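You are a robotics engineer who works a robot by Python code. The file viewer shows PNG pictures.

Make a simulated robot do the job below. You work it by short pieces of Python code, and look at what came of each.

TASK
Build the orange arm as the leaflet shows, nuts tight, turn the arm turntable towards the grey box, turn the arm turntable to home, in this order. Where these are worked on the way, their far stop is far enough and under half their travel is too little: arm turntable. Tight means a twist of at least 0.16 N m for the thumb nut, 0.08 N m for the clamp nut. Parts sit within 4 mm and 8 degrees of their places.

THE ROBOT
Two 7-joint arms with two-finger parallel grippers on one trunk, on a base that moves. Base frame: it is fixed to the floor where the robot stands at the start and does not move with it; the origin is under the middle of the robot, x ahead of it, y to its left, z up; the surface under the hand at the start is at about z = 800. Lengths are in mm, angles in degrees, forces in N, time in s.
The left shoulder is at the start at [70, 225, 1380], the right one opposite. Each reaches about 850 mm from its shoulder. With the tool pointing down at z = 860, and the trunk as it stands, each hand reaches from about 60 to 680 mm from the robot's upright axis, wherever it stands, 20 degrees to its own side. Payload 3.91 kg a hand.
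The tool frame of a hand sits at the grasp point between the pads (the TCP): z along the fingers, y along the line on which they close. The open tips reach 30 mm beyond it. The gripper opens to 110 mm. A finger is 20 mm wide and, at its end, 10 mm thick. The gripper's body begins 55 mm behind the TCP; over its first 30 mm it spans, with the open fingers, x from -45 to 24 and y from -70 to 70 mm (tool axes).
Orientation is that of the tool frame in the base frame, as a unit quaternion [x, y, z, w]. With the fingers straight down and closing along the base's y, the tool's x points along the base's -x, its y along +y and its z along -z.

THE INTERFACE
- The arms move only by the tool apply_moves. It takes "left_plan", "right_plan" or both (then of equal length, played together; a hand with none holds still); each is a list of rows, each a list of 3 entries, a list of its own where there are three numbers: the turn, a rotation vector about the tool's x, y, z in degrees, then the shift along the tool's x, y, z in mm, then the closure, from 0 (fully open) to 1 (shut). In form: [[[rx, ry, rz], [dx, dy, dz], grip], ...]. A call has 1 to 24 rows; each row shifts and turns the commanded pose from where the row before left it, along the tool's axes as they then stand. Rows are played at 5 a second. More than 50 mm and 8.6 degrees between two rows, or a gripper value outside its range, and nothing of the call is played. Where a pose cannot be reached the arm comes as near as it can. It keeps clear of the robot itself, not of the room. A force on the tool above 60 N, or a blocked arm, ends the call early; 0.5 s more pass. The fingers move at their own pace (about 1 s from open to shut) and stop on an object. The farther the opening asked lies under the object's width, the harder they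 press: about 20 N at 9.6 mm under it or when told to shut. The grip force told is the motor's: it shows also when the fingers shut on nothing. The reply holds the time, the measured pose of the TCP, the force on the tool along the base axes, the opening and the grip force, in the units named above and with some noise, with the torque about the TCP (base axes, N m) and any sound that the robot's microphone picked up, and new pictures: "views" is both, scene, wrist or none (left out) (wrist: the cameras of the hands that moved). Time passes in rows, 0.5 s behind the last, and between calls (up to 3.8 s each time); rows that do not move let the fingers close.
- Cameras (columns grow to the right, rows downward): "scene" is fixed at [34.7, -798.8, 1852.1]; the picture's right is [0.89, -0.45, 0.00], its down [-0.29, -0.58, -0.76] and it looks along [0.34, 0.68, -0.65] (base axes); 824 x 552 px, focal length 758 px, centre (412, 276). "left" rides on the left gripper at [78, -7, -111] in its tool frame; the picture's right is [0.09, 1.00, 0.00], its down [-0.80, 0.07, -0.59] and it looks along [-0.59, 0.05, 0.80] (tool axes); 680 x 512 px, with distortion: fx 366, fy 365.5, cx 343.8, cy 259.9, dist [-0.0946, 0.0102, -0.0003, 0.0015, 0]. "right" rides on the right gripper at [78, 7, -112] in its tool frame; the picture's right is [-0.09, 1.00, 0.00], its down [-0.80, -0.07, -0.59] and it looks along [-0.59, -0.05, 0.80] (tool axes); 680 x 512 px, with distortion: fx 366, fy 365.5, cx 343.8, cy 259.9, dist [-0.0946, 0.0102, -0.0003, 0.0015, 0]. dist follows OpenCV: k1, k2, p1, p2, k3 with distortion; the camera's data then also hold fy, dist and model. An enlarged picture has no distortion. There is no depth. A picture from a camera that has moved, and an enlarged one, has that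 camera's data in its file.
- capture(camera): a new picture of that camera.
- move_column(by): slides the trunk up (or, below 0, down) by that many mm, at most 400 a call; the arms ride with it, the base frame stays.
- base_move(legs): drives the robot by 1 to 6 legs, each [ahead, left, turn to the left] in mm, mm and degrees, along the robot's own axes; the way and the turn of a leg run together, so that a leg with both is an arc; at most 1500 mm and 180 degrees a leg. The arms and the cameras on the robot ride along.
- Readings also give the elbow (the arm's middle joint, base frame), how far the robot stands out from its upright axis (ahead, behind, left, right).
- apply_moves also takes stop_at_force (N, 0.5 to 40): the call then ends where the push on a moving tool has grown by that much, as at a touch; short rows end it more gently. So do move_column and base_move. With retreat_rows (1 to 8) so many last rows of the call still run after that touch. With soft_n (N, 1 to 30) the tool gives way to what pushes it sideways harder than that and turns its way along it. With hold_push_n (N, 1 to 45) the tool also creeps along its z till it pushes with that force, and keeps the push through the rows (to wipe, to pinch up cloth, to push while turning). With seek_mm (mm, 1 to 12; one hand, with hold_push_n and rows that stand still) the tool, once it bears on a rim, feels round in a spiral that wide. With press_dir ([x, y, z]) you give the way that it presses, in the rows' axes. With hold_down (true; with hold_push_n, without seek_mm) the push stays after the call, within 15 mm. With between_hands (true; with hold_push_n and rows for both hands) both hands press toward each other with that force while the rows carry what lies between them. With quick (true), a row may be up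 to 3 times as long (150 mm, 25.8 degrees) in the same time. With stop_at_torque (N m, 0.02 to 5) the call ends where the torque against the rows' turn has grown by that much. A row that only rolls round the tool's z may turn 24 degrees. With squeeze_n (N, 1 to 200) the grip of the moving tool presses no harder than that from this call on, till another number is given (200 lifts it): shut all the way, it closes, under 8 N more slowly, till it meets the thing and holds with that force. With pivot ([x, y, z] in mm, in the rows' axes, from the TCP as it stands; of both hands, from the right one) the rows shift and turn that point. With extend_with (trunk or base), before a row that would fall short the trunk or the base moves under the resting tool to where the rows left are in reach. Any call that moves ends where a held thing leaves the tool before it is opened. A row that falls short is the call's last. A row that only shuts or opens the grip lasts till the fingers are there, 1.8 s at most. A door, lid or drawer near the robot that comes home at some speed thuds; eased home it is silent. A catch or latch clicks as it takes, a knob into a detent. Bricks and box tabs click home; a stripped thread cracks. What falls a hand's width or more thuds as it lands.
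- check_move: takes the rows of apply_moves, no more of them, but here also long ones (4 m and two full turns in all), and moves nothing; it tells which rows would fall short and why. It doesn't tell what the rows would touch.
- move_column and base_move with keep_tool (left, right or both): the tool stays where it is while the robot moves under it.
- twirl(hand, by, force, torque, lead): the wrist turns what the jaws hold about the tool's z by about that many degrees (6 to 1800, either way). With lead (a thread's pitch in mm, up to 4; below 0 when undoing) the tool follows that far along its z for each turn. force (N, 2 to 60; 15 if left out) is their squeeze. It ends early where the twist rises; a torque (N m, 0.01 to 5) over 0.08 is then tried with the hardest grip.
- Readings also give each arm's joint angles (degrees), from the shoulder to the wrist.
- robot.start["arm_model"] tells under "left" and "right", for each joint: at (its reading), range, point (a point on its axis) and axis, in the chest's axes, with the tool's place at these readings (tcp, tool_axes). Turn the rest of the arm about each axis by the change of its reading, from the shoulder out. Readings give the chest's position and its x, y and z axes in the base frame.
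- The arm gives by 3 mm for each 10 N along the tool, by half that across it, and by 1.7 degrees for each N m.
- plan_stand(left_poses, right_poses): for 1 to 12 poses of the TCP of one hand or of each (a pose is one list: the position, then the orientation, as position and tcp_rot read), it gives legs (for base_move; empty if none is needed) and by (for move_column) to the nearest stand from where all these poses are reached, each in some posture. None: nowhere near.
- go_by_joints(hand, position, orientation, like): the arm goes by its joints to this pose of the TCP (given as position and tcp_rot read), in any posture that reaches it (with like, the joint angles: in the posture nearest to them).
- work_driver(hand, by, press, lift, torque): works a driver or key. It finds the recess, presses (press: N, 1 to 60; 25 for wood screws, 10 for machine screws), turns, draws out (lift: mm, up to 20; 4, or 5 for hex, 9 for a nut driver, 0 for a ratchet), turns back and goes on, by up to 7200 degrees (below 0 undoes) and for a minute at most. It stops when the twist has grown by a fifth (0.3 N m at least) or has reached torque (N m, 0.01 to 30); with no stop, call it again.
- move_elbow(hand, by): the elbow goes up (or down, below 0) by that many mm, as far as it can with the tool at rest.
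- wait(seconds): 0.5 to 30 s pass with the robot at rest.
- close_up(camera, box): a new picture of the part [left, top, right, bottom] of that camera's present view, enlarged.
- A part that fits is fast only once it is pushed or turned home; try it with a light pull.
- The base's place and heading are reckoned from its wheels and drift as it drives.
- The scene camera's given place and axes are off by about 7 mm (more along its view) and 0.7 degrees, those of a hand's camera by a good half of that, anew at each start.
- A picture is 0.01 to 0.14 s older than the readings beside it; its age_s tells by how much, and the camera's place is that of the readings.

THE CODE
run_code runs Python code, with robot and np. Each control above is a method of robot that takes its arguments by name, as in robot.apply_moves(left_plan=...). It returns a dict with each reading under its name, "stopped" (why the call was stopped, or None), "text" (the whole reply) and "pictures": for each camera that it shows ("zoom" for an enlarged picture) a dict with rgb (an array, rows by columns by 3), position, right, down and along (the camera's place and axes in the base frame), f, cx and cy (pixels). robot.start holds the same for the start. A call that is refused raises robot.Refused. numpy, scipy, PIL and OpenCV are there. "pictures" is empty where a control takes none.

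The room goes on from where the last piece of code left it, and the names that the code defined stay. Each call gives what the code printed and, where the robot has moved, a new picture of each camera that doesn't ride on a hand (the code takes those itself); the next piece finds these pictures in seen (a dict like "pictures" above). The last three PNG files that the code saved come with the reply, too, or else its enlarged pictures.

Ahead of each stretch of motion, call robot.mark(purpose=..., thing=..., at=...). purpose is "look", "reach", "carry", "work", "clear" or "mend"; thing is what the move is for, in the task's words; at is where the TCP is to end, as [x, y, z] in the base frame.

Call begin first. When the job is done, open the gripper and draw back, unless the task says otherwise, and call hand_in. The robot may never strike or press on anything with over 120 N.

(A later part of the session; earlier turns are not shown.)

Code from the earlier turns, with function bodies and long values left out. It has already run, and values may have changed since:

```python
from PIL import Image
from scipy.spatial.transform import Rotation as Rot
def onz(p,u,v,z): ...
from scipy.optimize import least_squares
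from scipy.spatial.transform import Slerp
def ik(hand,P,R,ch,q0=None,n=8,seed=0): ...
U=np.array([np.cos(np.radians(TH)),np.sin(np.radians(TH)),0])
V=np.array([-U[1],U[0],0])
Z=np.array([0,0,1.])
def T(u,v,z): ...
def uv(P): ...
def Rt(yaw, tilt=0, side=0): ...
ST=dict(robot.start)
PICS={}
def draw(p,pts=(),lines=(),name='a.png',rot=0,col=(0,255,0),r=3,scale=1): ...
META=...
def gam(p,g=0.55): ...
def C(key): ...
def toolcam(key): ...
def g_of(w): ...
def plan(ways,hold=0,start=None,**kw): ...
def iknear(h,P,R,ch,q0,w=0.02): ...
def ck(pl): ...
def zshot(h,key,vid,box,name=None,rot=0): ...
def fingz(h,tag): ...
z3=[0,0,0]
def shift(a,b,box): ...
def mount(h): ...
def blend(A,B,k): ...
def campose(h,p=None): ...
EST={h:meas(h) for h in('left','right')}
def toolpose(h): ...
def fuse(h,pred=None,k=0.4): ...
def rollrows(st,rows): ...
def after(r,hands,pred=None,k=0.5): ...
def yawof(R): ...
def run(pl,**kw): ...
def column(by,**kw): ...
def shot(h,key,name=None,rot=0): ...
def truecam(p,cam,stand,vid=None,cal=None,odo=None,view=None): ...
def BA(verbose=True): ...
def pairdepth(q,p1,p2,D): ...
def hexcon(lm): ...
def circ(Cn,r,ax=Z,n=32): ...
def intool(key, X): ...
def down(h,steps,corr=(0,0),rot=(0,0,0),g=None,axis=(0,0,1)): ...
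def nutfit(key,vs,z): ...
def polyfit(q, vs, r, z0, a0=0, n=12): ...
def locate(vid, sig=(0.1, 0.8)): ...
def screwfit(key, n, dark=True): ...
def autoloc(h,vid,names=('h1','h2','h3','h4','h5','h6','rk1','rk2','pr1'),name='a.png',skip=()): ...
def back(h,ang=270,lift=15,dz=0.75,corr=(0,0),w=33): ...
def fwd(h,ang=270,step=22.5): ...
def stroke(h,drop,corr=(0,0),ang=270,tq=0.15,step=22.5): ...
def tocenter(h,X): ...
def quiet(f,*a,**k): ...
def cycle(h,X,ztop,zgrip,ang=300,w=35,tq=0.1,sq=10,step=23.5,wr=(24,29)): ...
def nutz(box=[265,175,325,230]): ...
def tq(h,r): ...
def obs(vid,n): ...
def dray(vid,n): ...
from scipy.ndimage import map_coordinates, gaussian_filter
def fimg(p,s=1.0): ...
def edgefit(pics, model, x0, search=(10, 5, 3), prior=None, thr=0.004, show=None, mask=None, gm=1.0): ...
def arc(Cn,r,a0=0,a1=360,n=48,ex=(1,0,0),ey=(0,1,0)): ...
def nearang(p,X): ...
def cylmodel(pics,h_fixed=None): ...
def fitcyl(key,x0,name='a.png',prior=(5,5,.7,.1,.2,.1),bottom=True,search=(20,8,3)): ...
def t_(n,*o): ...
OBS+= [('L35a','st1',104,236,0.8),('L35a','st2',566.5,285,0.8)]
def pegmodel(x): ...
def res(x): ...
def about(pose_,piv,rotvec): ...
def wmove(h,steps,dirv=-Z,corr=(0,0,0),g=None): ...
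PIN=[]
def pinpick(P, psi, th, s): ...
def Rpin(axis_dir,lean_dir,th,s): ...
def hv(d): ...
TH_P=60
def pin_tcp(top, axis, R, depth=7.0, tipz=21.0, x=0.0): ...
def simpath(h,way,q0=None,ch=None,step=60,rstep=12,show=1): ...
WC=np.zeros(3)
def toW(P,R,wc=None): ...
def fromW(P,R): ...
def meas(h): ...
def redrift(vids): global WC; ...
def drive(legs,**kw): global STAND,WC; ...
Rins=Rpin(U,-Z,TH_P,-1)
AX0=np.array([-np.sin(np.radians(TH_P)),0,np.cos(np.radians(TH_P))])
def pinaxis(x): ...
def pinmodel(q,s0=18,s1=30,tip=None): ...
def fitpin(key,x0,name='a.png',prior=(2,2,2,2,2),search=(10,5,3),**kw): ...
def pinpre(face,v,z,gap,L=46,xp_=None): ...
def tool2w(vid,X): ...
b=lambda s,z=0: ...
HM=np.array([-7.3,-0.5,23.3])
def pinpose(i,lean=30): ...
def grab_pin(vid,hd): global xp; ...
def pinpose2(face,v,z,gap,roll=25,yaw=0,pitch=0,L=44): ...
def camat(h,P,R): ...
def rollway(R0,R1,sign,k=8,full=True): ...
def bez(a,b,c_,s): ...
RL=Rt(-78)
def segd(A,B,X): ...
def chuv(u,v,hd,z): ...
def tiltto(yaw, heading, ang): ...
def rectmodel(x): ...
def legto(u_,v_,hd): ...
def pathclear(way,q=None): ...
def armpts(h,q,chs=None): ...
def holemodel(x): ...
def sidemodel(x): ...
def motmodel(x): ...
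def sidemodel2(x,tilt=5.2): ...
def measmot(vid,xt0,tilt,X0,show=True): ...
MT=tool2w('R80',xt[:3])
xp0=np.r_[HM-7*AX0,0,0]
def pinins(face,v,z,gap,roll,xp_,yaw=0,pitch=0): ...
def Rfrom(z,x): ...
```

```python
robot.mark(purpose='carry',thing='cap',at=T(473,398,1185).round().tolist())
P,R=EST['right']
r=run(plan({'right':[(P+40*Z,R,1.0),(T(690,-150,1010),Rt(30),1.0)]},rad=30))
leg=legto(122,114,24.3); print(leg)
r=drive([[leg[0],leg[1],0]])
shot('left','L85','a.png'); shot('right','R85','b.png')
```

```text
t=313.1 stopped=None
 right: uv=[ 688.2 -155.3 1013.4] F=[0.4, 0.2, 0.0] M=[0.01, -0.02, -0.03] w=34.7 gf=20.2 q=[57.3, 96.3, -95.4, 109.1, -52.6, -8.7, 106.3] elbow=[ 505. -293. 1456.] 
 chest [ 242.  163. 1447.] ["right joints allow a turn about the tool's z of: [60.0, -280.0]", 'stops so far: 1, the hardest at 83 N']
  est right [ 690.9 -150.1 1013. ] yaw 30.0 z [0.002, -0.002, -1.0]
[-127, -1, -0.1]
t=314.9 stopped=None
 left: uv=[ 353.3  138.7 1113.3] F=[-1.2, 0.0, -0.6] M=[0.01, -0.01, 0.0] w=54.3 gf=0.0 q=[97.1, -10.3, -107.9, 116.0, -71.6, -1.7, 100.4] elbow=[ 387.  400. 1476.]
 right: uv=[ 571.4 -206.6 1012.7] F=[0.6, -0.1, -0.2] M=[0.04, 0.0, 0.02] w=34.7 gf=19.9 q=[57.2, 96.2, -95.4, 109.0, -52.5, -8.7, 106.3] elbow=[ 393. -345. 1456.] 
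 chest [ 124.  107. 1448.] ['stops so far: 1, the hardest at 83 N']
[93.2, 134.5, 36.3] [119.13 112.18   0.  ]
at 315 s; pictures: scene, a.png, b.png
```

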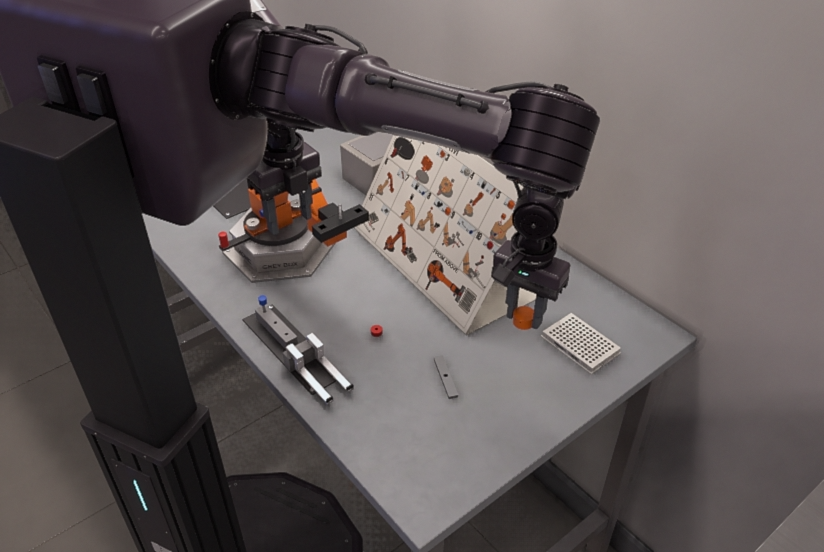

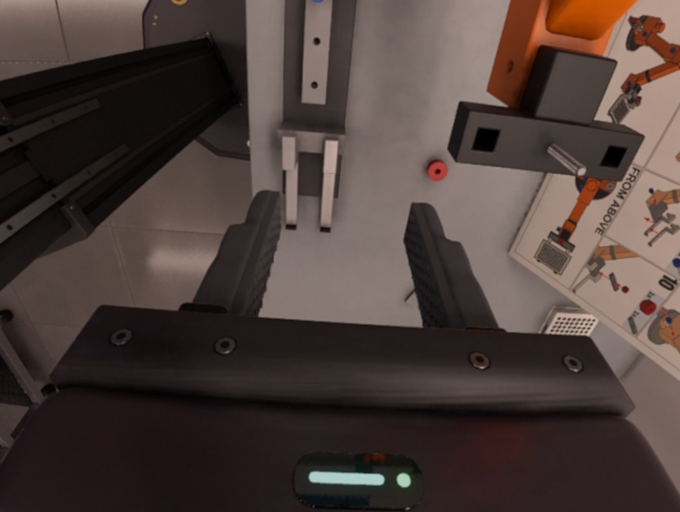

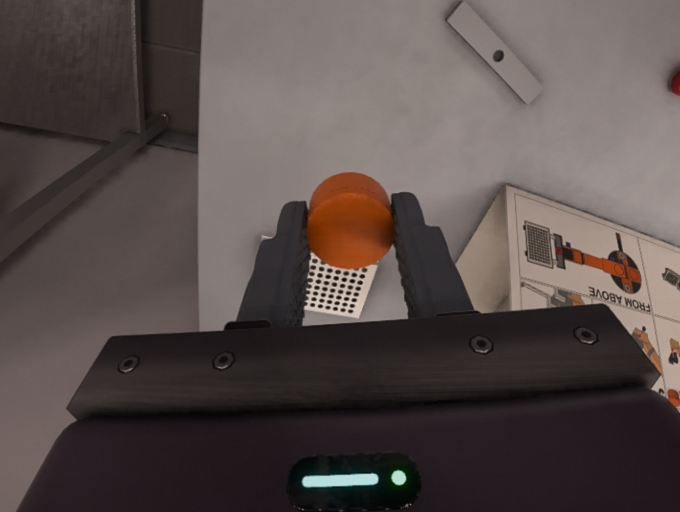

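```python
zshot('left','L85h','L85',[440,20,660,200]); zshot('left','L85f','L85',[250,110,380,245]); zshot('right','R85b','R85',[420,0,570,115]); zshot('right','R85l','R85',[430,170,680,310])
THL=-35; ATL=np.array([-np.sin(np.radians(THL)),0,np.cos(np.radians(THL))]); HML=np.array([6.0,0,25.5])
Rp=Rt(-60)*Rot.from_euler('y',THL,degrees=True); Pp=PIN[0][:3]-7*Z-Rp.apply(HML)
pre=Pp-Rp.apply([0,0,32])
wl=[(T(330,215,1010),Rt(-70)*Rot.from_euler('y',-18,degrees=True),g_of(38)),(pre,Rp,g_of(30))]
RC2=Rt(95)
wr_=[(T(640,0,1120),Rt(48),1.0),(T(590,260,1190),Rt(78),1.0),(T(473.2,397.7,1180),RC2,1.0)]
pl_=plan({'left':wl},rad=45,step=28)['left_plan']; pr_=plan({'right':wr_},rad=50,hold=1)['right_plan']; n=len(pr_); print(len(pl_),n,uv(pre).round())
pl={'left_plan':pl_+[[z3,z3,pl_[-1][2]]]*(n-len(pl_)),'right_plan':pr_}; ck(pl)
```

```text
10 20 [316. 263. 909.]
20 every row is in reach
at 315 s; pictures: scene, 1495_zoom.png, 1496_zoom.png, 1497_zoom.png
```

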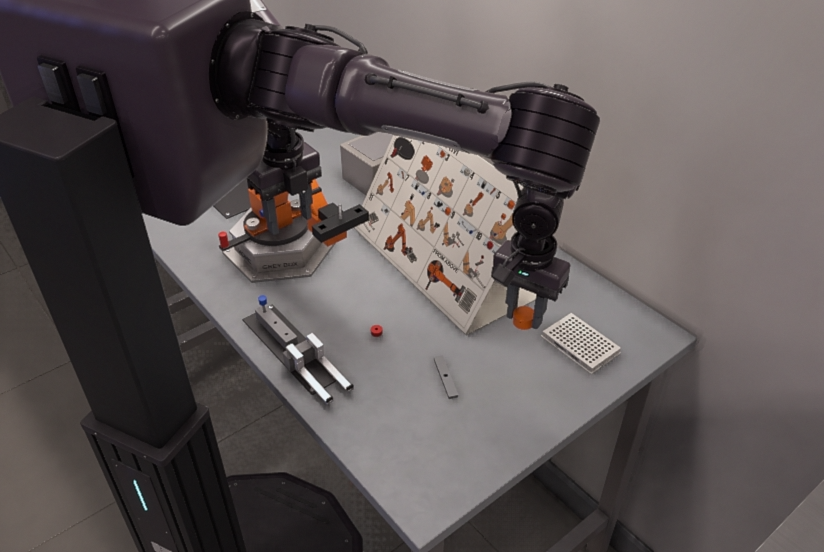

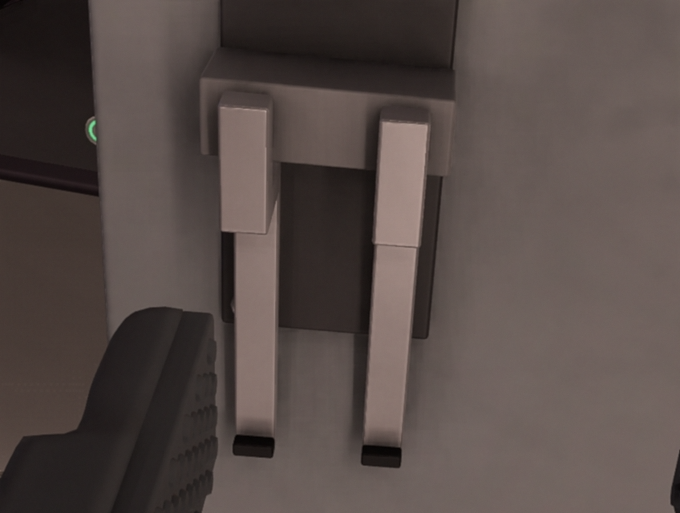

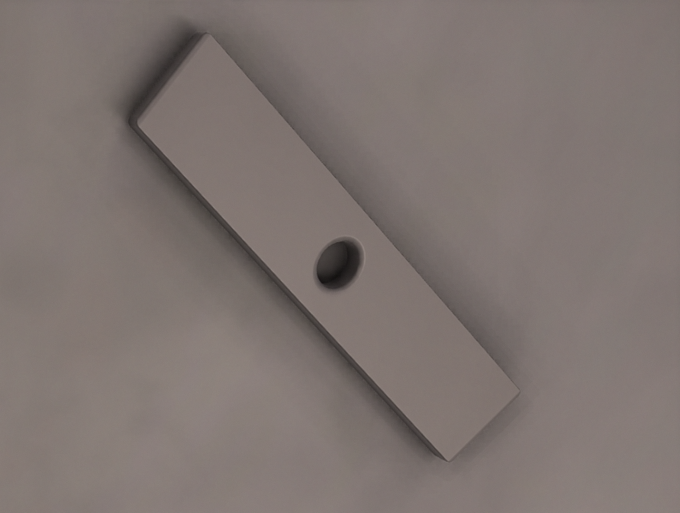

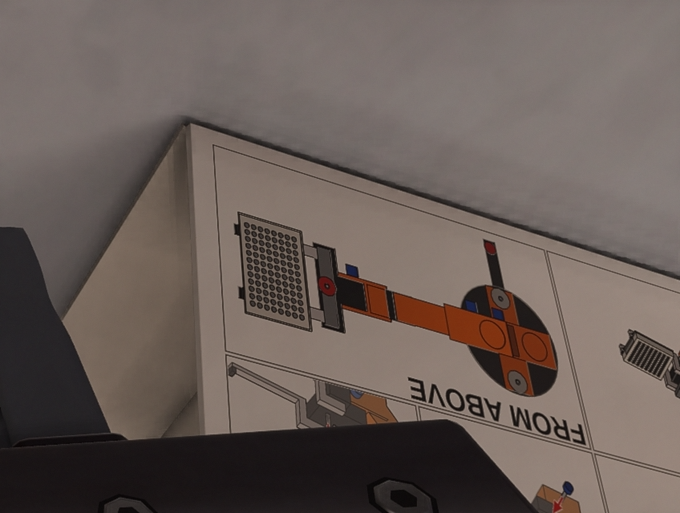

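```python
robot.mark(purpose='carry',thing='cap (right hand); left hand reaches for pin 3',at=T(473.2,397.7,1180).round().tolist())
r=run(pl)
shot('left','L86','a.png'); shot('right','R86','b.png')
autoloc('left','L86',name=None); autoloc('right','R86',name=None); print([(o[0]) for o in OBS if META[o[0]][2] in('L86','R86')])
zshot('right','R86a','R86',[270,110,430,290]); draw(gam(C('R86a'),.7),name='c.png')
```

```text
t=320.1 stopped=None
 left: uv=[317.  260.3 909.4] F=[-0.9, 0.4, 0.2] M=[-0.01, 0.02, 0.01] w=30.3 gf=0.1 q=[56.6, 44.6, -123.7, 107.2, -13.1, -10.1, 34.6] elbow=[ 175.  602. 1314.]
 right: uv=[ 473.9  400.2 1180.7] F=[0.7, -0.1, -0.2] M=[0.02, 0.0, 0.01] w=34.7 gf=19.9 q=[106.5, -10.6, -109.7, 77.7, -71.0, 20.2, 120.7] elbow=[ 505.  117. 1524.] 
 chest [ 126.  114. 1448.] ["left joints allow a turn about the tool's z of: [220.0, -150.0]", "right joints allow a turn about the tool's z of: [60.0, -110.0]", 'stops so far: 1, the hardest at 83 N']
  est left [316.4 263.3 909. ] yaw -60.1 z [0.285, -0.497, -0.82]
  est right [ 473.1  402.2 1180.8] yaw 94.8 z [0.003, 0.001, -1.0]
view [ 0.03 -0.06  0.    1.34  0.48 -0.17] res [-0.1  0.1  0.4 -0.1]
view [-0.02 -0.03 -0.04  0.13 -0.    0.09] res [-1.8  0.4  1.3 -0.9  0.2  0.6]
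['L86_h3', 'L86_pr1', 'R86_h1', 'R86_h2', 'R86_h4']
at 320 s; pictures: scene, a.png, b.png, c.png
```

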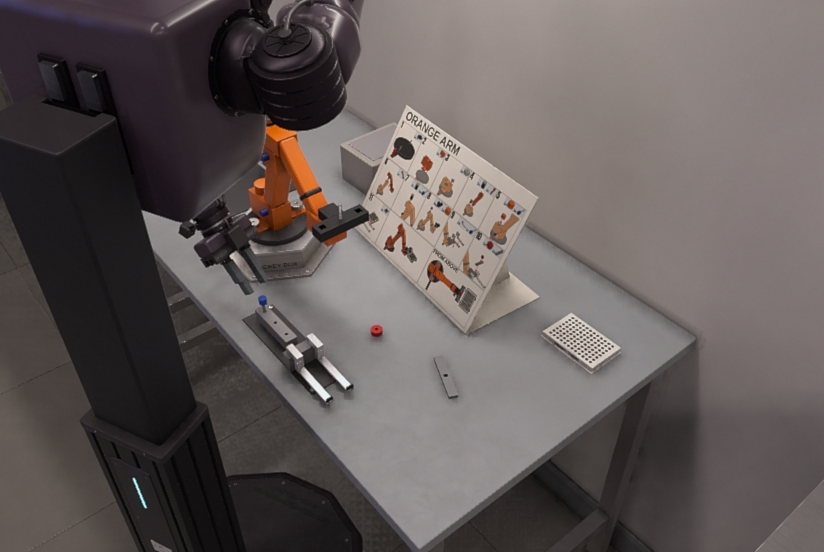

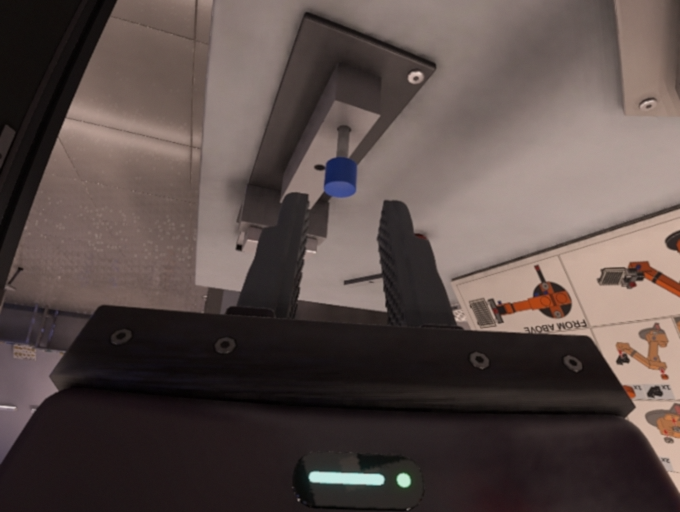

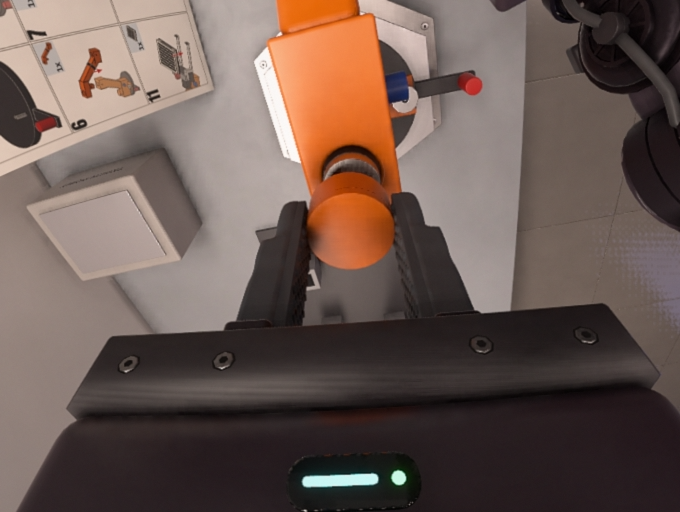

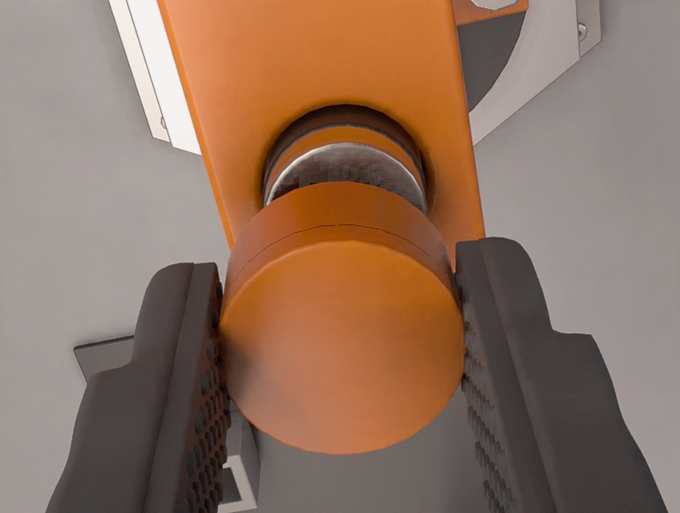

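```python
quiet(redrift,['L86','R86']); print(WC)
q=toolcam('R86a'); X0=intool('R86',MT); print('motor pred',X0)
ax_=EST['right'][1].inv().apply(-Z+0.035*V-0.015*U); Rm=Rot.align_vectors([ax_],[[0,0,1]])[0]*Rot.from_euler('z',-7,degrees=True); ex,ey,az=Rm.apply(np.eye(3))
def m(x):
    c=np.array(x[:3]); Rz=Rot.from_rotvec(az*x[4],degrees=True); e1,e2=Rz.apply(ex),Rz.apply(ey); s=c+x[3]*az
    return [arc(c,13.2,-62,72,30,ex,ey),arc(c+8*az,13.35,-55,65,24,ex,ey)]+[np.linspace(s+30*e1+k*22.5*e2+.5*az,s-8*e1+k*22.5*e2+.5*az,24) for k in(1,-1)]
xM,e,nn=edgefit([q],m,np.r_[X0,13,0],search=(10,5,3),prior=(6,6,2,2,4),show='a.png',gm=.7); print('motor top',xM,e,nn,uv(tool2w('R86',xM[:3])))
def capmodel(x):
    Rm=Rot.from_rotvec([x[4],x[3],0],degrees=True); ex,ey,a=Rm.apply(np.eye(3)); c=np.array(x[:3])
    return [arc(c,17.8,0,360,48,ex,ey),arc(c+19.6*a,17.9,-62,55,24,ex,ey)]
xC,e,nn=edgefit([q],capmodel,[1.1,-.6,13.6,0,0],search=(8,4,3),prior=(3,3,1,3,2),show='b.png',gm=.7); print('cap',xC,e,nn)
zshot('left','L86a','L86',[290,115,390,215])
def pinL(x): return Rot.from_rotvec([0,x[3],0],degrees=True).apply(Rot.from_rotvec(np.cross(ATL,[0,1,0])*x[4],degrees=True).apply(ATL))
def fitpinL(key,x0,name='c.png',s0=20,s1=34,prior=(3,3,2,1,1),search=(14,6,3),tip=False):
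    q=toolcam(key)
    def m(x):
        c=np.array(x[:3]); a=pinL(x); d=q['position']-c; e1=d-a*(d@a); e1/=np.linalg.norm(e1); e2=np.cross(a,e1)
        L=[arc(c,7.9,0,360,40,e1,e2),arc(c+13.6*a,7.75,-75,75,20,e1,e2)]+[np.linspace(c+s0*a+s*3*e2,c+s1*a+s*3*e2,16) for s in(1,-1)]+[np.linspace(c+2*a+s*7.9*e2,c+12*a+s*7.9*e2,10) for s in(1,-1)]
        return L
    x,e,nn=edgefit([q],m,x0,prior=prior,search=search,show=name,gm=.7); print('pin rear',x[:3],'head mid',x[:3]+7*pinL(x),'angles',x[3:],e,nn); return x
print(intool('L86',PIN[0][:3])); xl=fitpinL('L86a',np.r_[intool('L86',PIN[0][:3]),0,0])
```

```text
[1.37 1.61 0.3 ]
motor pred [ 4.52  0.19 43.42]
motor top [ 7.51  1.06 35.93 20.14 -0.46] 0.29 96 [ 471.93  394.83 1144.84]
cap [ 1.22 -0.6  13.36  0.18  0.17] 0.27 77
[ 2.54 -2.11 51.62]
pin rear [ 1.82 -2.38 52.71] head mid [ 5.85 -2.34 58.44] angles [0.1  0.35] 0.36 117
at 320 s; pictures: a.png, b.png, c.png
```

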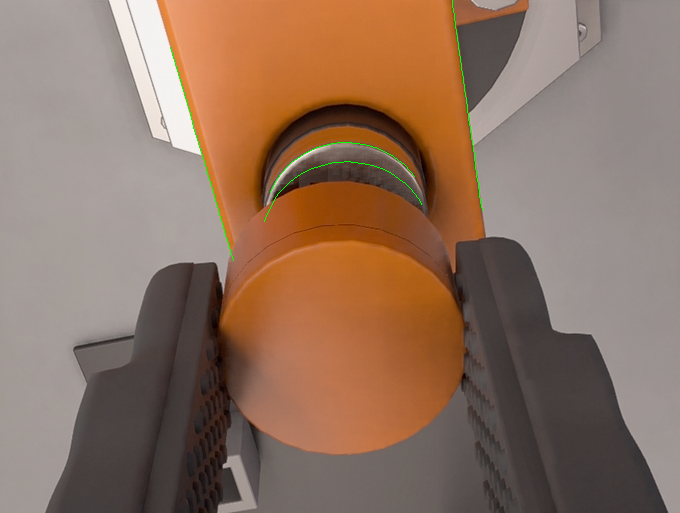

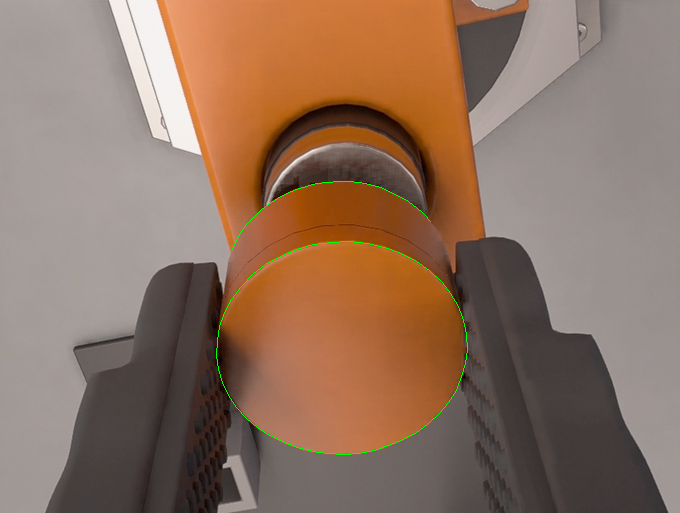

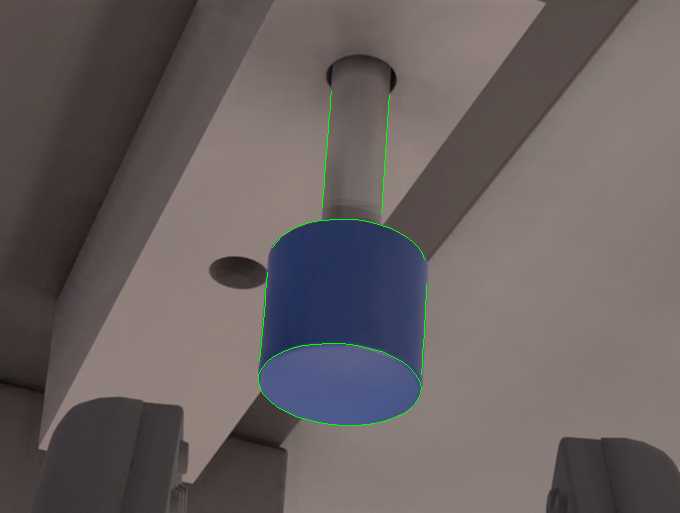

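```python
q=toolcam('R86a')
def m(x):
    c=np.array(x[:3]); Rz=Rot.from_rotvec(az*x[4],degrees=True); e1,e2=Rz.apply(ex),Rz.apply(ey); s=c+x[3]*az
    return [arc(c,13.2,-70,78,30,ex,ey),arc(c+8*az,13.35,-55,65,24,ex,ey),arc(s+0.6*az,14.7,-55,65,24,ex,ey)]+[np.linspace(s+30*e1+k*22.5*e2+.5*az,s-8*e1+k*22.5*e2+.5*az,24) for k in(1,-1)]
xM,e,nn=edgefit([q],m,[7.2,1.0,43.7,12.5,-.4],search=(4,3,2),prior=(6,6,2,2,4),show='a.png',gm=.7); print('motor top',xM,e,nn,uv(tool2w('R86',xM[:3])),az)
```

```text
motor top [ 7.99  1.08 42.24 13.81 -0.34] 0.35 127 [ 471.86  394.36 1138.53] [-0.03  0.02  1.  ]
at 320 s; pictures: a.png
```

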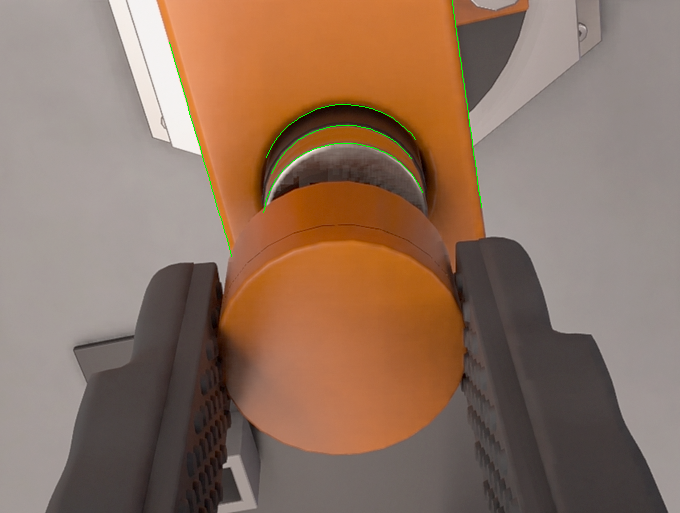

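```python
P,R=EST['right']; cb=np.array([1.28,-0.66,33.0]); mt=np.array([7.7,1.05,42.8])
R2=R*Rot.align_vectors([az],[[0,0,1]])[0]; P2=P+R.apply(mt-4.5*az)-R2.apply(cb)
pl=plan({'right':[(P2,R2,1.0)]},n=4,hold=1)
d=xl[:3]+7*pinL(xl)-HML
pl['left_plan']=[[z3,[d[0]*a_,d[1]*a_,d[2]*b_],g_of(30)] for a_,b_ in[(.6,.2),(.4,.35),(0,.3),(0,.15),(0,0)]]
r=run(pl)
shot('right','R87'); zshot('right','R87a','R87',[270,110,430,290]); q=toolcam('R87a')
def m(x,ex=np.array([.993,-.122,0]),ey=np.array([.122,.993,0]),az=np.array([0,0,1.])):
    c=np.array(x[:3]); Rz=Rot.from_rotvec(az*x[3],degrees=True); e1,e2=Rz.apply(ex),Rz.apply(ey); s=c+13.8*az
    return [arc(c+8*az,13.35,-30,40,16,ex,ey),arc(s+0.6*az,14.7,-40,50,24,ex,ey)]+[np.linspace(s+30*e1+k*22.5*e2+.5*az,s-8*e1+k*22.5*e2+.5*az,24) for k in(1,-1)]
X0=intool('R87',tool2w('R86',xM[:3])); print(X0)
xM2,e,nn=edgefit([q],m,np.r_[X0,-.3],search=(6,3,2),prior=(6,6,2,4),show='a.png',gm=.7); print('motor top',xM2,e,nn); draw(gam(q,.7),name='b.png')
shot('left','L87'); zshot('left','L87a','L87',[285,140,405,270]); xl=fitpinL('L87a',np.r_[HML-7*ATL,0,0])
```

```text
t=321.6 stopped=None
 right: uv=[ 472.2  390.1 1174.2] F=[-0.1, -0.2, 0.2] M=[0.01, 0.02, 0.02] w=34.7 gf=20.1 q=[105.3, -6.8, -109.1, 82.1, -69.1, 17.6, 121.8] elbow=[ 517.  103. 1518.]
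 left: uv=[319.1 244.  882.5] F=[0.1, 0.1, 0.5] M=[-0.05, 0.02, -0.01] w=30.3 gf=0.1 q=[52.5, 39.5, -122.8, 101.4, -11.2, -10.4, 34.4] elbow=[ 189.  585. 1288.] 
 chest [ 126.  115. 1448.] ["left joints allow a turn about the tool's z of: [220.0, -210.0]", "right joints allow a turn about the tool's z of: [50.0, -140.0]", 'stops so far: 1, the hardest at 83 N']
  est right [ 472.5  394.1 1174.9] yaw 94.8 z [-0.021, 0.03, -0.999]
  est left [321.1 245.1 882.5] yaw -60.1 z [0.284, -0.497, -0.82]
[ 1.02  0.   36.41]
motor top [ 0.37  0.15 35.74 -0.5 ] 0.22 80
pin rear [ 1.4   0.49 20.41] head mid [ 5.44  0.52 26.13] angles [0.21 0.28] 0.34 117
at 322 s; pictures: scene, a.png, b.png, c.png
```

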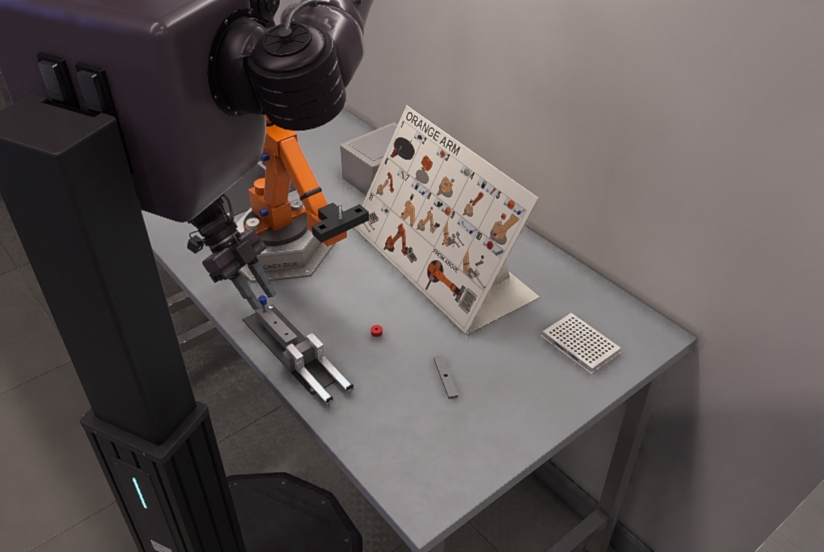

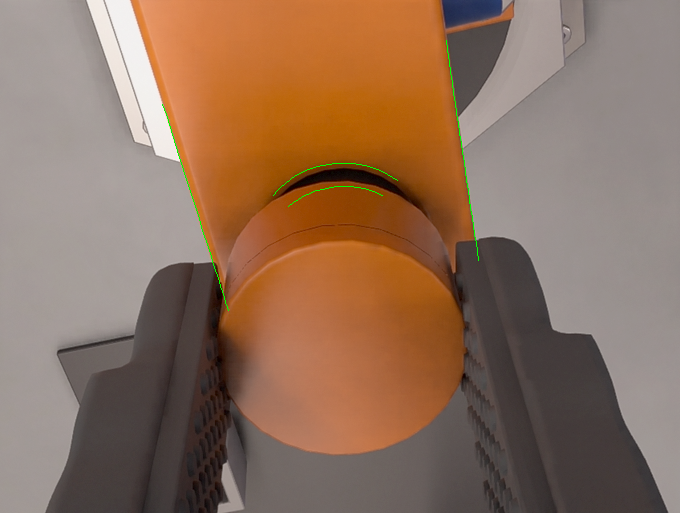

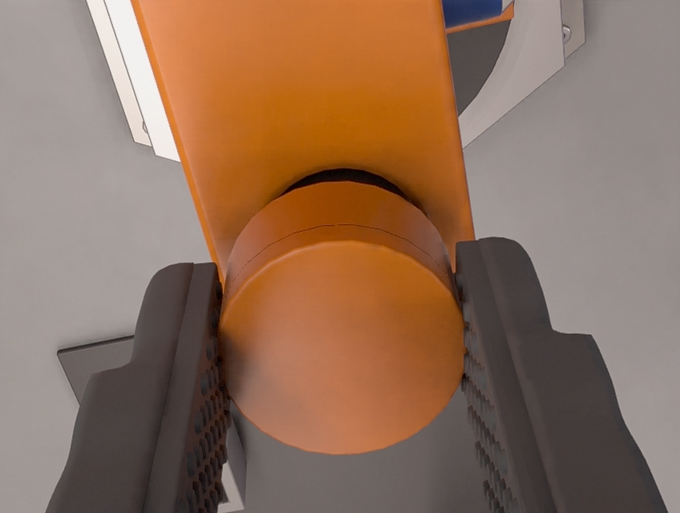

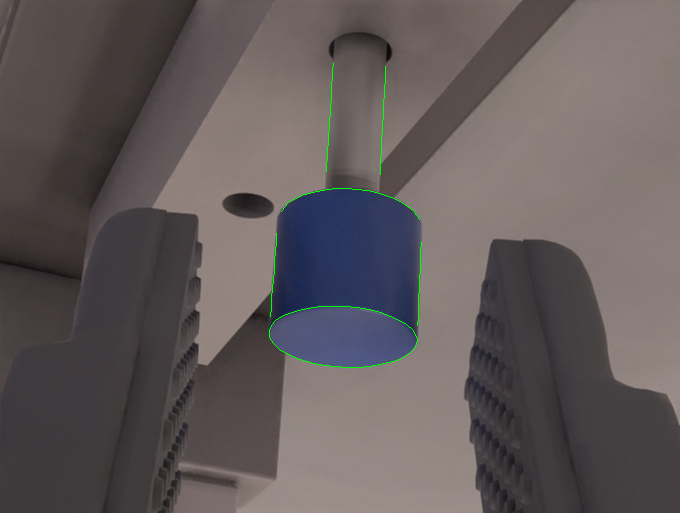

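```python
q=toolcam('R87a')
def m(x,ex=np.array([.993,-.122,0]),ey=np.array([.122,.993,0]),az=np.array([0,0,1.])):
    c=np.array(x[:3]); Rz=Rot.from_rotvec(az*x[3],degrees=True); e1,e2=Rz.apply(ex),Rz.apply(ey); s=c+13.8*az
    return [arc(s+0.6*az,14.7,-25,42,24,ex,ey)]+[np.linspace(s+30*e1+k*22.5*e2+.5*az,s-8*e1+k*22.5*e2+.5*az,24) for k in(1,-1)]
xM2,e,nn=edgefit([q],m,[-0.4,0.15,35.8,-.5],search=(4,3,2),prior=(6,6,2,4),show='a.png',gm=.7); print('motor top',xM2,e,nn,uv(tool2w('R87',xM2[:3])))
```

```text
motor top [-0.57  0.25 35.62 -0.38] 0.19 72 [ 471.82  395.94 1139.37]
at 322 s; pictures: a.png
```

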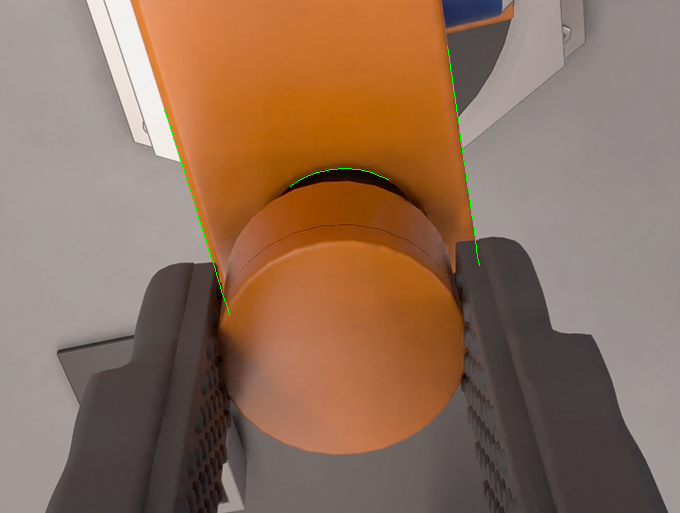

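```python
robot.mark(purpose='work',thing='cap onto motor 2 (right hand); left hand grips pin 3',at=(EST['right'][0]-16.5*Z).round().tolist())
st_=[0,0.8,1,1,1,1.2,1.5,2,2,2,1.5,1.2,1,1,1,1]
pl=down('right',st_,corr=(-1.8,0.9))
pl['left_plan']=[[z3,[-0.5,0.5,0.6],g_of(30)],[z3,z3,g_of(30)]]+[[z3,z3,1.0]]*(len(st_)-2)
r=run(pl,stop_at_force=7)
shot('right','R88'); zshot('right','R88a','R88',[270,130,430,290]); draw(gam(C('R88a'),.7),name='a.png')
xC2,e,nn=edgefit([toolcam('R88a')],capmodel,xC,search=(8,4,3),prior=(3,3,1,3,2)); print('cap',xC2,e,nn)
shot('left','L88'); zshot('left','L88a','L88',[285,140,405,270]); xl=fitpinL('L88a',np.r_[HML-7*ATL,0,0])
```

```text
t=324.7 stopped=stopped in row 9 (right hand): the force on the tool changed by as much as was asked; the commanded pose now lies on the row's line, as far along as the tool got
 right: uv=[ 471.4  390.5 1171.3] F=[0.6, 0.0, 0.1] M=[-0.03, 0.0, 0.02] w=34.7 gf=20.2 q=[104.8, -7.0, -109.2, 81.8, -69.1, 17.2, 121.7] elbow=[ 518.  103. 1516.]
 left: uv=[320.9 242.9 883. ] F=[-0.5, -0.2, -0.1] M=[0.0, 0.02, -0.01] w=14.7 gf=20.2 q=[52.4, 39.3, -122.7, 101.4, -11.3, -10.3, 34.6] elbow=[ 188.  582. 1292.] 
 chest [ 126.  115. 1448.] ["left joints allow a turn about the tool's z of: [220.0, -210.0]", "right joints allow a turn about the tool's z of: [50.0, -150.0]", 'stops so far: 1, the hardest at 83 N', "stopped in row 9 (right hand): the force on the tool changed by as much as was asked; the commanded pose now lies on the row's line, as far along as the tool got"]
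  est right [ 472.   394.1 1170.3] yaw 94.9 z [-0.018, 0.027, -0.999]
  est left [323.2 245.4 883.1] yaw -60.1 z [0.281, -0.5, -0.819]
cap [ 1.22 -0.54 13.39 -0.8   0.31] 0.33 76
pin rear [ 2.66 -0.02 19.83] head mid [ 6.72  0.   25.54] angles [0.43 0.21] 0.39 117
at 325 s; pictures: scene, a.png, c.png
```

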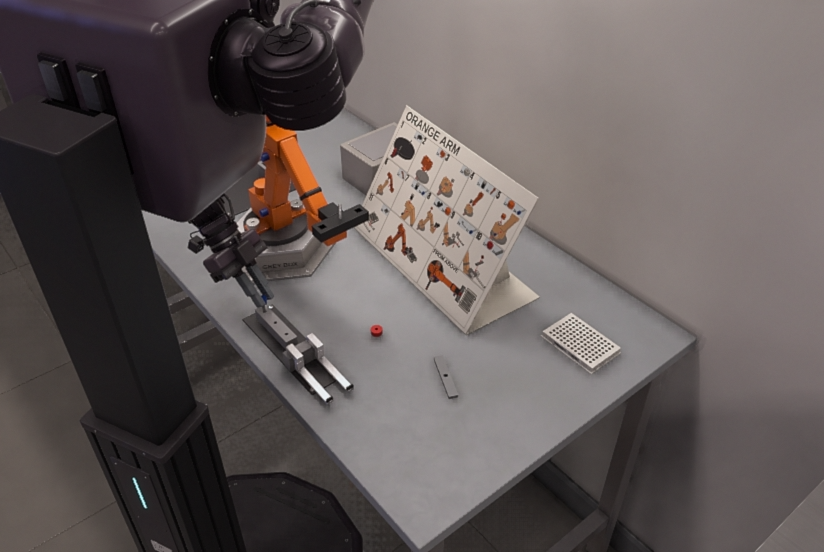

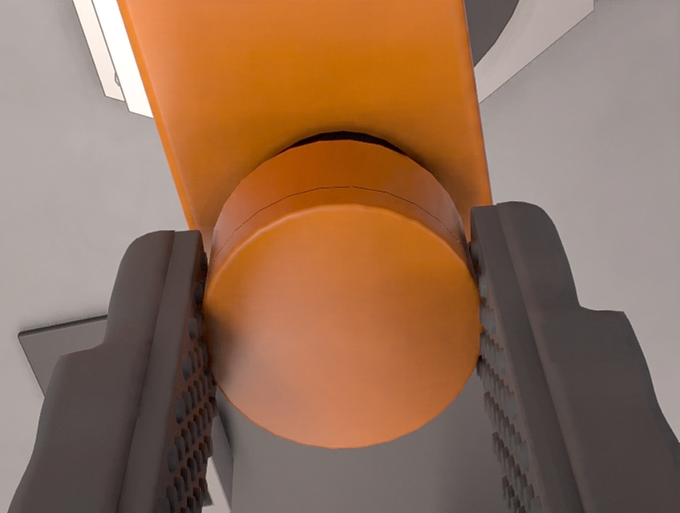

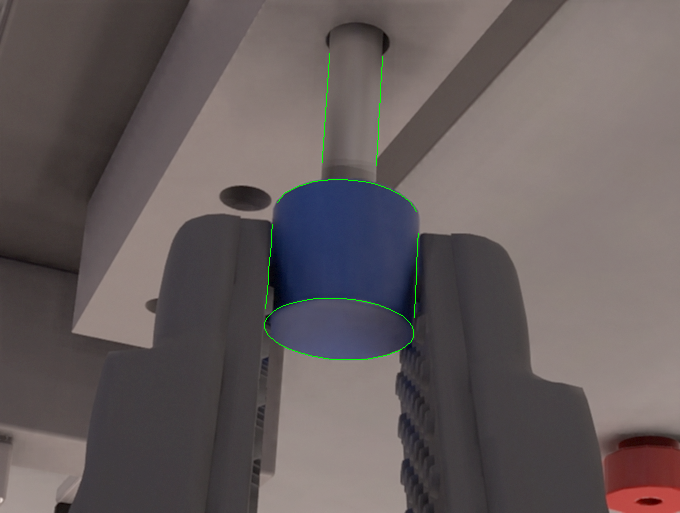

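```python
q=toolcam('R88a')
def m(x,ex=np.array([.993,-.122,0]),ey=np.array([.122,.993,0]),az=np.array([0,0,1.])):
    c=np.array(x[:3]); Rz=Rot.from_rotvec(az*x[3],degrees=True); e1,e2=Rz.apply(ex),Rz.apply(ey); s=c+13.8*az
    return [arc(s+0.6*az,14.7,-15,35,24,ex,ey)]+[np.linspace(s+24*e1+k*22.5*e2+.5*az,s-4*e1+k*22.5*e2+.5*az,24) for k in(1,-1)]
xM3,e,nn=edgefit([q],m,[1,-.5,32.5,-.5],search=(4,3,2),prior=(6,6,2,4),show='a.png',gm=.7); print('motor top',xM3,e,nn,uv(tool2w('R88',xM3[:3])))
print('cap bottom',xC2[:3]+19.6*Rot.from_rotvec([xC2[4],xC2[3],0],degrees=True).apply([0,0,1]))
Image.fromarray(PICS['R41a']['rgb']).save('b.png'); zshot('scene','Sc88','S',[245,100,305,150],'c.png')
```

```text
motor top [ 0.67 -0.11 32.15 -0.39] 0.17 74 [ 471.62  394.38 1138.12]
cap bottom [ 0.95 -0.65 32.99]
at 325 s; pictures: a.png, b.png, c.png
```

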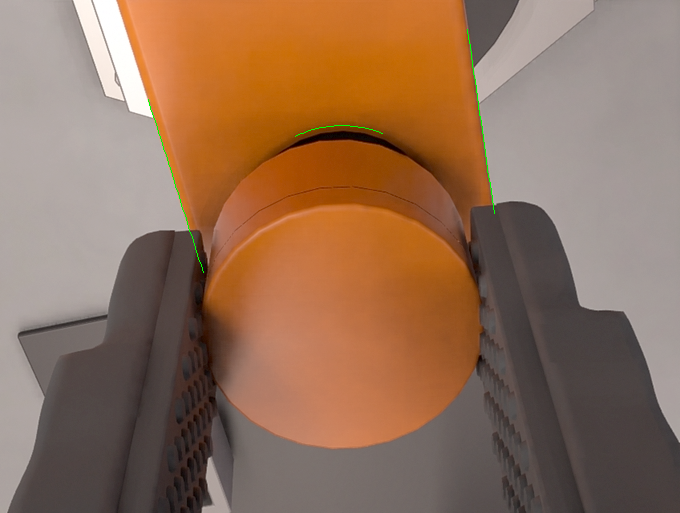

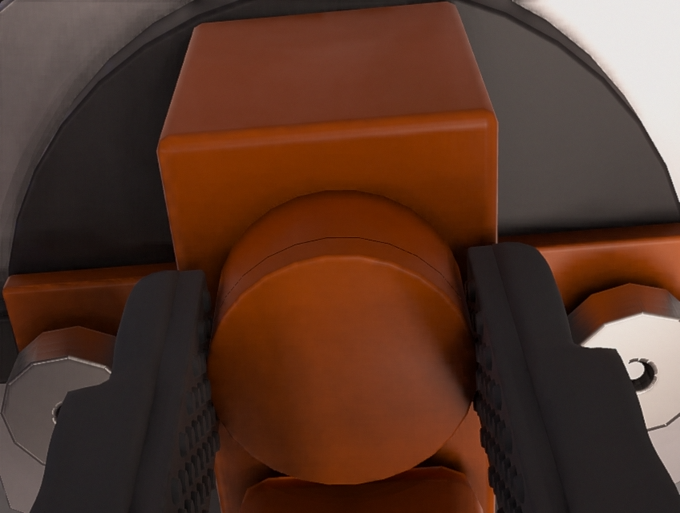

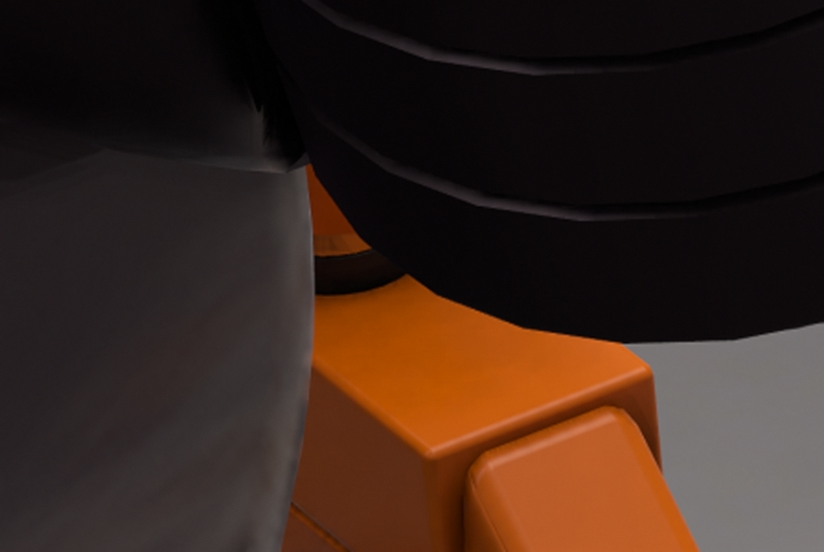

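```python
def rimx(vid,zt):
    key=vid+'a'; q=toolcam(key); I=np.asarray(q['rgb']).astype(float)[...,0]; I=gaussian_filter(I,0.8); pts=[]
    for col in range(315,372,4):
        v=I[60:150,col]; g=np.diff(v); k=np.argmin(g); pts.append((col,60+k+.5))
    X=np.array([onz(q,c_,r_,zt+14.4) for c_,r_ in pts])
    s=least_squares(lambda p:np.hypot(X[:,0]-p[0],X[:,1]-p[1])-14.7,[0,0],loss='soft_l1',f_scale=.2); return s.x.round(2),np.round(pts[7],1)
print(rimx('R88',32.5))
r=run({'right_plan':[[[0,0.5,0],[-0.6,0.2,-0.9],1.0],[z3,[-1.1,0.4,0],1.0],[z3,z3,1.0]]})
shot('right','R89'); zshot('right','R89a','R89',[270,130,430,290]); q=toolcam('R89a')
xM4,e,nn=edgefit([q],lambda x:m(x)[1:],[1,-.5,33,-.5],search=(4,3,2),prior=(.01,6,2,4),show='a.png',gm=.7); print('sides',xM4,e,nn); print(rimx('R89',33.3))
```

```text
(array([-0.23, -0.08]), array([343. , 130.5]))
t=325.3 stopped=None
 right: uv=[ 472.4  390.7 1172.7] F=[-0.9, -0.2, 0.0] M=[-0.01, -0.01, -0.01] w=34.7 gf=20.2 q=[104.9, -7.5, -109.1, 80.9, -69.6, 18.2, 121.2] elbow=[ 515.  107. 1518.] 
 chest [ 126.  115. 1448.] ["right joints allow a turn about the tool's z of: [50.0, -140.0]", 'stops so far: 1, the hardest at 83 N']
  est right [ 472.2  395.2 1171.6] yaw 94.9 z [-0.02, 0.018, -1.0]
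sides [ 1.   -0.39 34.17 -0.57] 0.18 51
(array([ 0.48, -0.44]), array([343. , 123.5]))
at 325 s; pictures: scene, a.png
```

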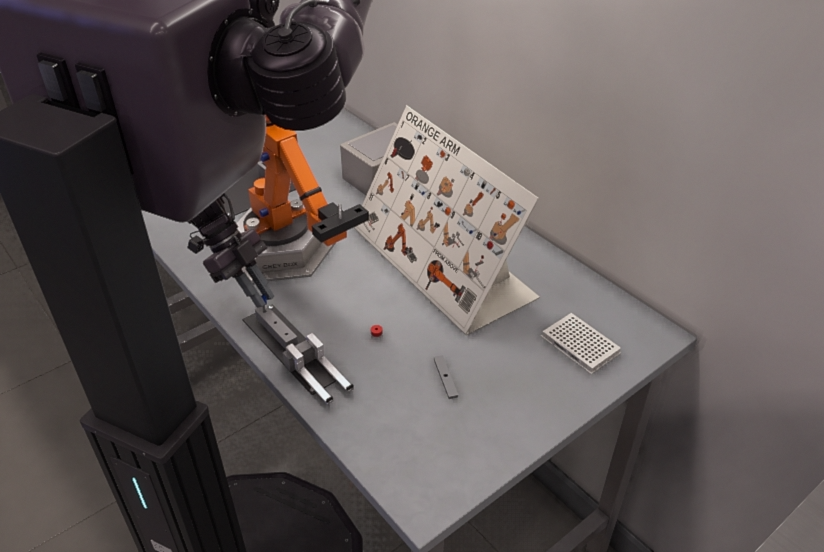

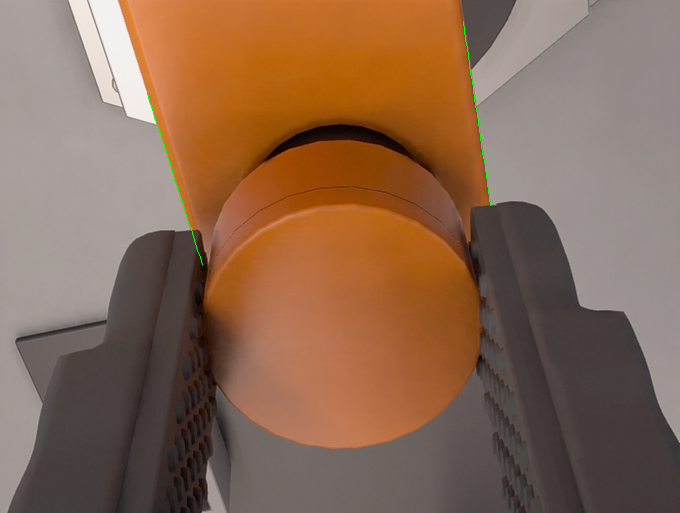

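```python
st_=[0,0,0.7,0.8,1,1,1.2,1.5,2,2,1.5,1.2,1,1,1,1]
r=run(down('right',st_,corr=(-0.9,0.15)),stop_at_force=7)
shot('right','R90'); zshot('right','R90a','R90',[270,130,430,290]); draw(gam(C('R90a'),.7),name='a.png')
xC2,e,nn=edgefit([toolcam('R90a')],capmodel,xC,search=(8,4,3),prior=(3,3,1,3,2)); print('cap',xC2,e,nn)
zshot('scene','Sc90','S',[245,100,305,150],'c.png')
```

```text
t=328.8 stopped=stopped in row 15 (right hand): the force on the tool changed by as much as was asked; the commanded pose now lies on the row's line, as far along as the tool got
 right: uv=[ 470.9  392.5 1162.6] F=[-0.2, 0.6, -0.3] M=[0.02, -0.06, 0.03] w=34.7 gf=19.9 q=[103.7, -8.2, -109.6, 80.0, -69.2, 17.3, 121.0] elbow=[ 515.  108. 1511.] 
 chest [ 126.  115. 1448.] ["right joints allow a turn about the tool's z of: [60.0, -140.0]", 'stops so far: 1, the hardest at 83 N', "stopped in row 15 (right hand): the force on the tool changed by as much as was asked; the commanded pose now lies on the row's line, as far along as the tool got"]
  est right [ 471.   395.4 1162.5] yaw 94.9 z [-0.024, 0.016, -1.0]
cap [ 1.23 -0.6  13.35 -0.96  0.24] 0.32 77
at 329 s; pictures: scene, a.png, c.png
```

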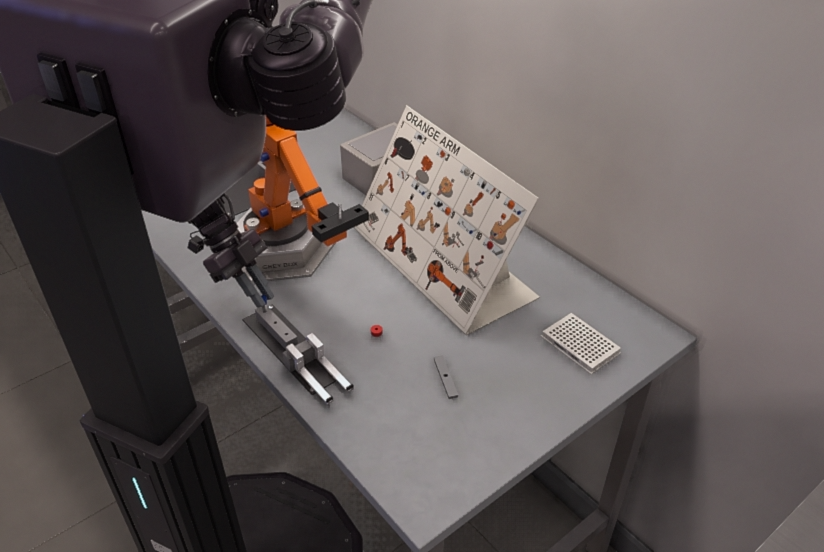

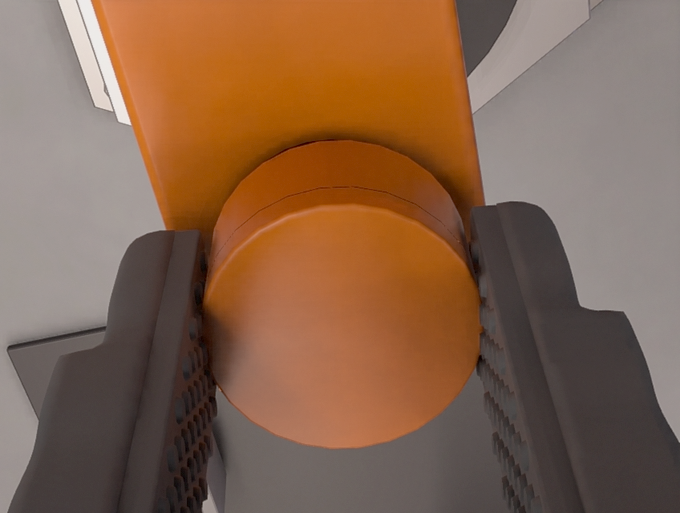

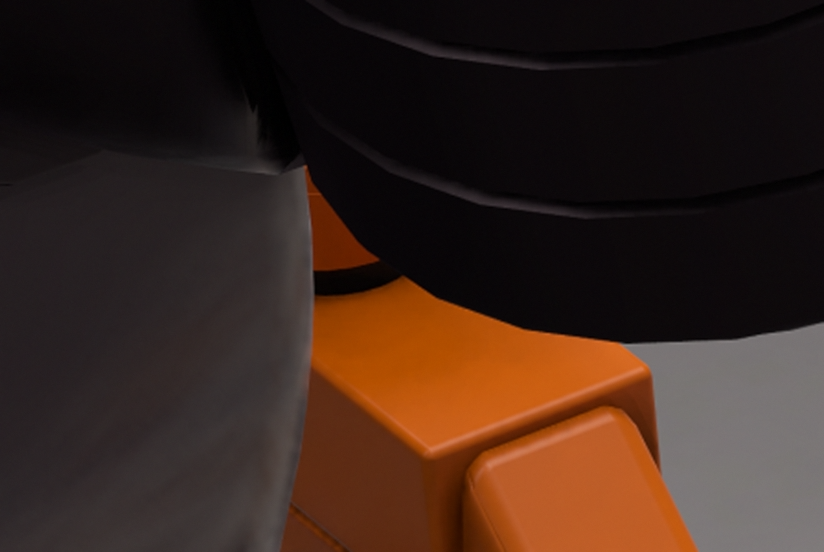

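```python
im=Image.fromarray(PICS['R60']['rgb']).crop((200,100,290,185)).resize((810,765),Image.BICUBIC); im.save('a.png')
zshot('scene','Scap1b','S',[240,165,280,205],'b.png')
Image.fromarray(PICS['Sc41']['rgb']).save('c.png')
q=toolcam('R90a'); xM4,e,nn=edgefit([q],lambda x:m(x)[1:],[1,-.5,25,-.5],search=(8,3,2),prior=(.01,6,3,4),gm=.7); print('sides',xM4,e,nn)
```

```text
sides [ 1.   -1.64 24.66 -0.58] 0.32 47
at 329 s; pictures: a.png, b.png, c.png
```

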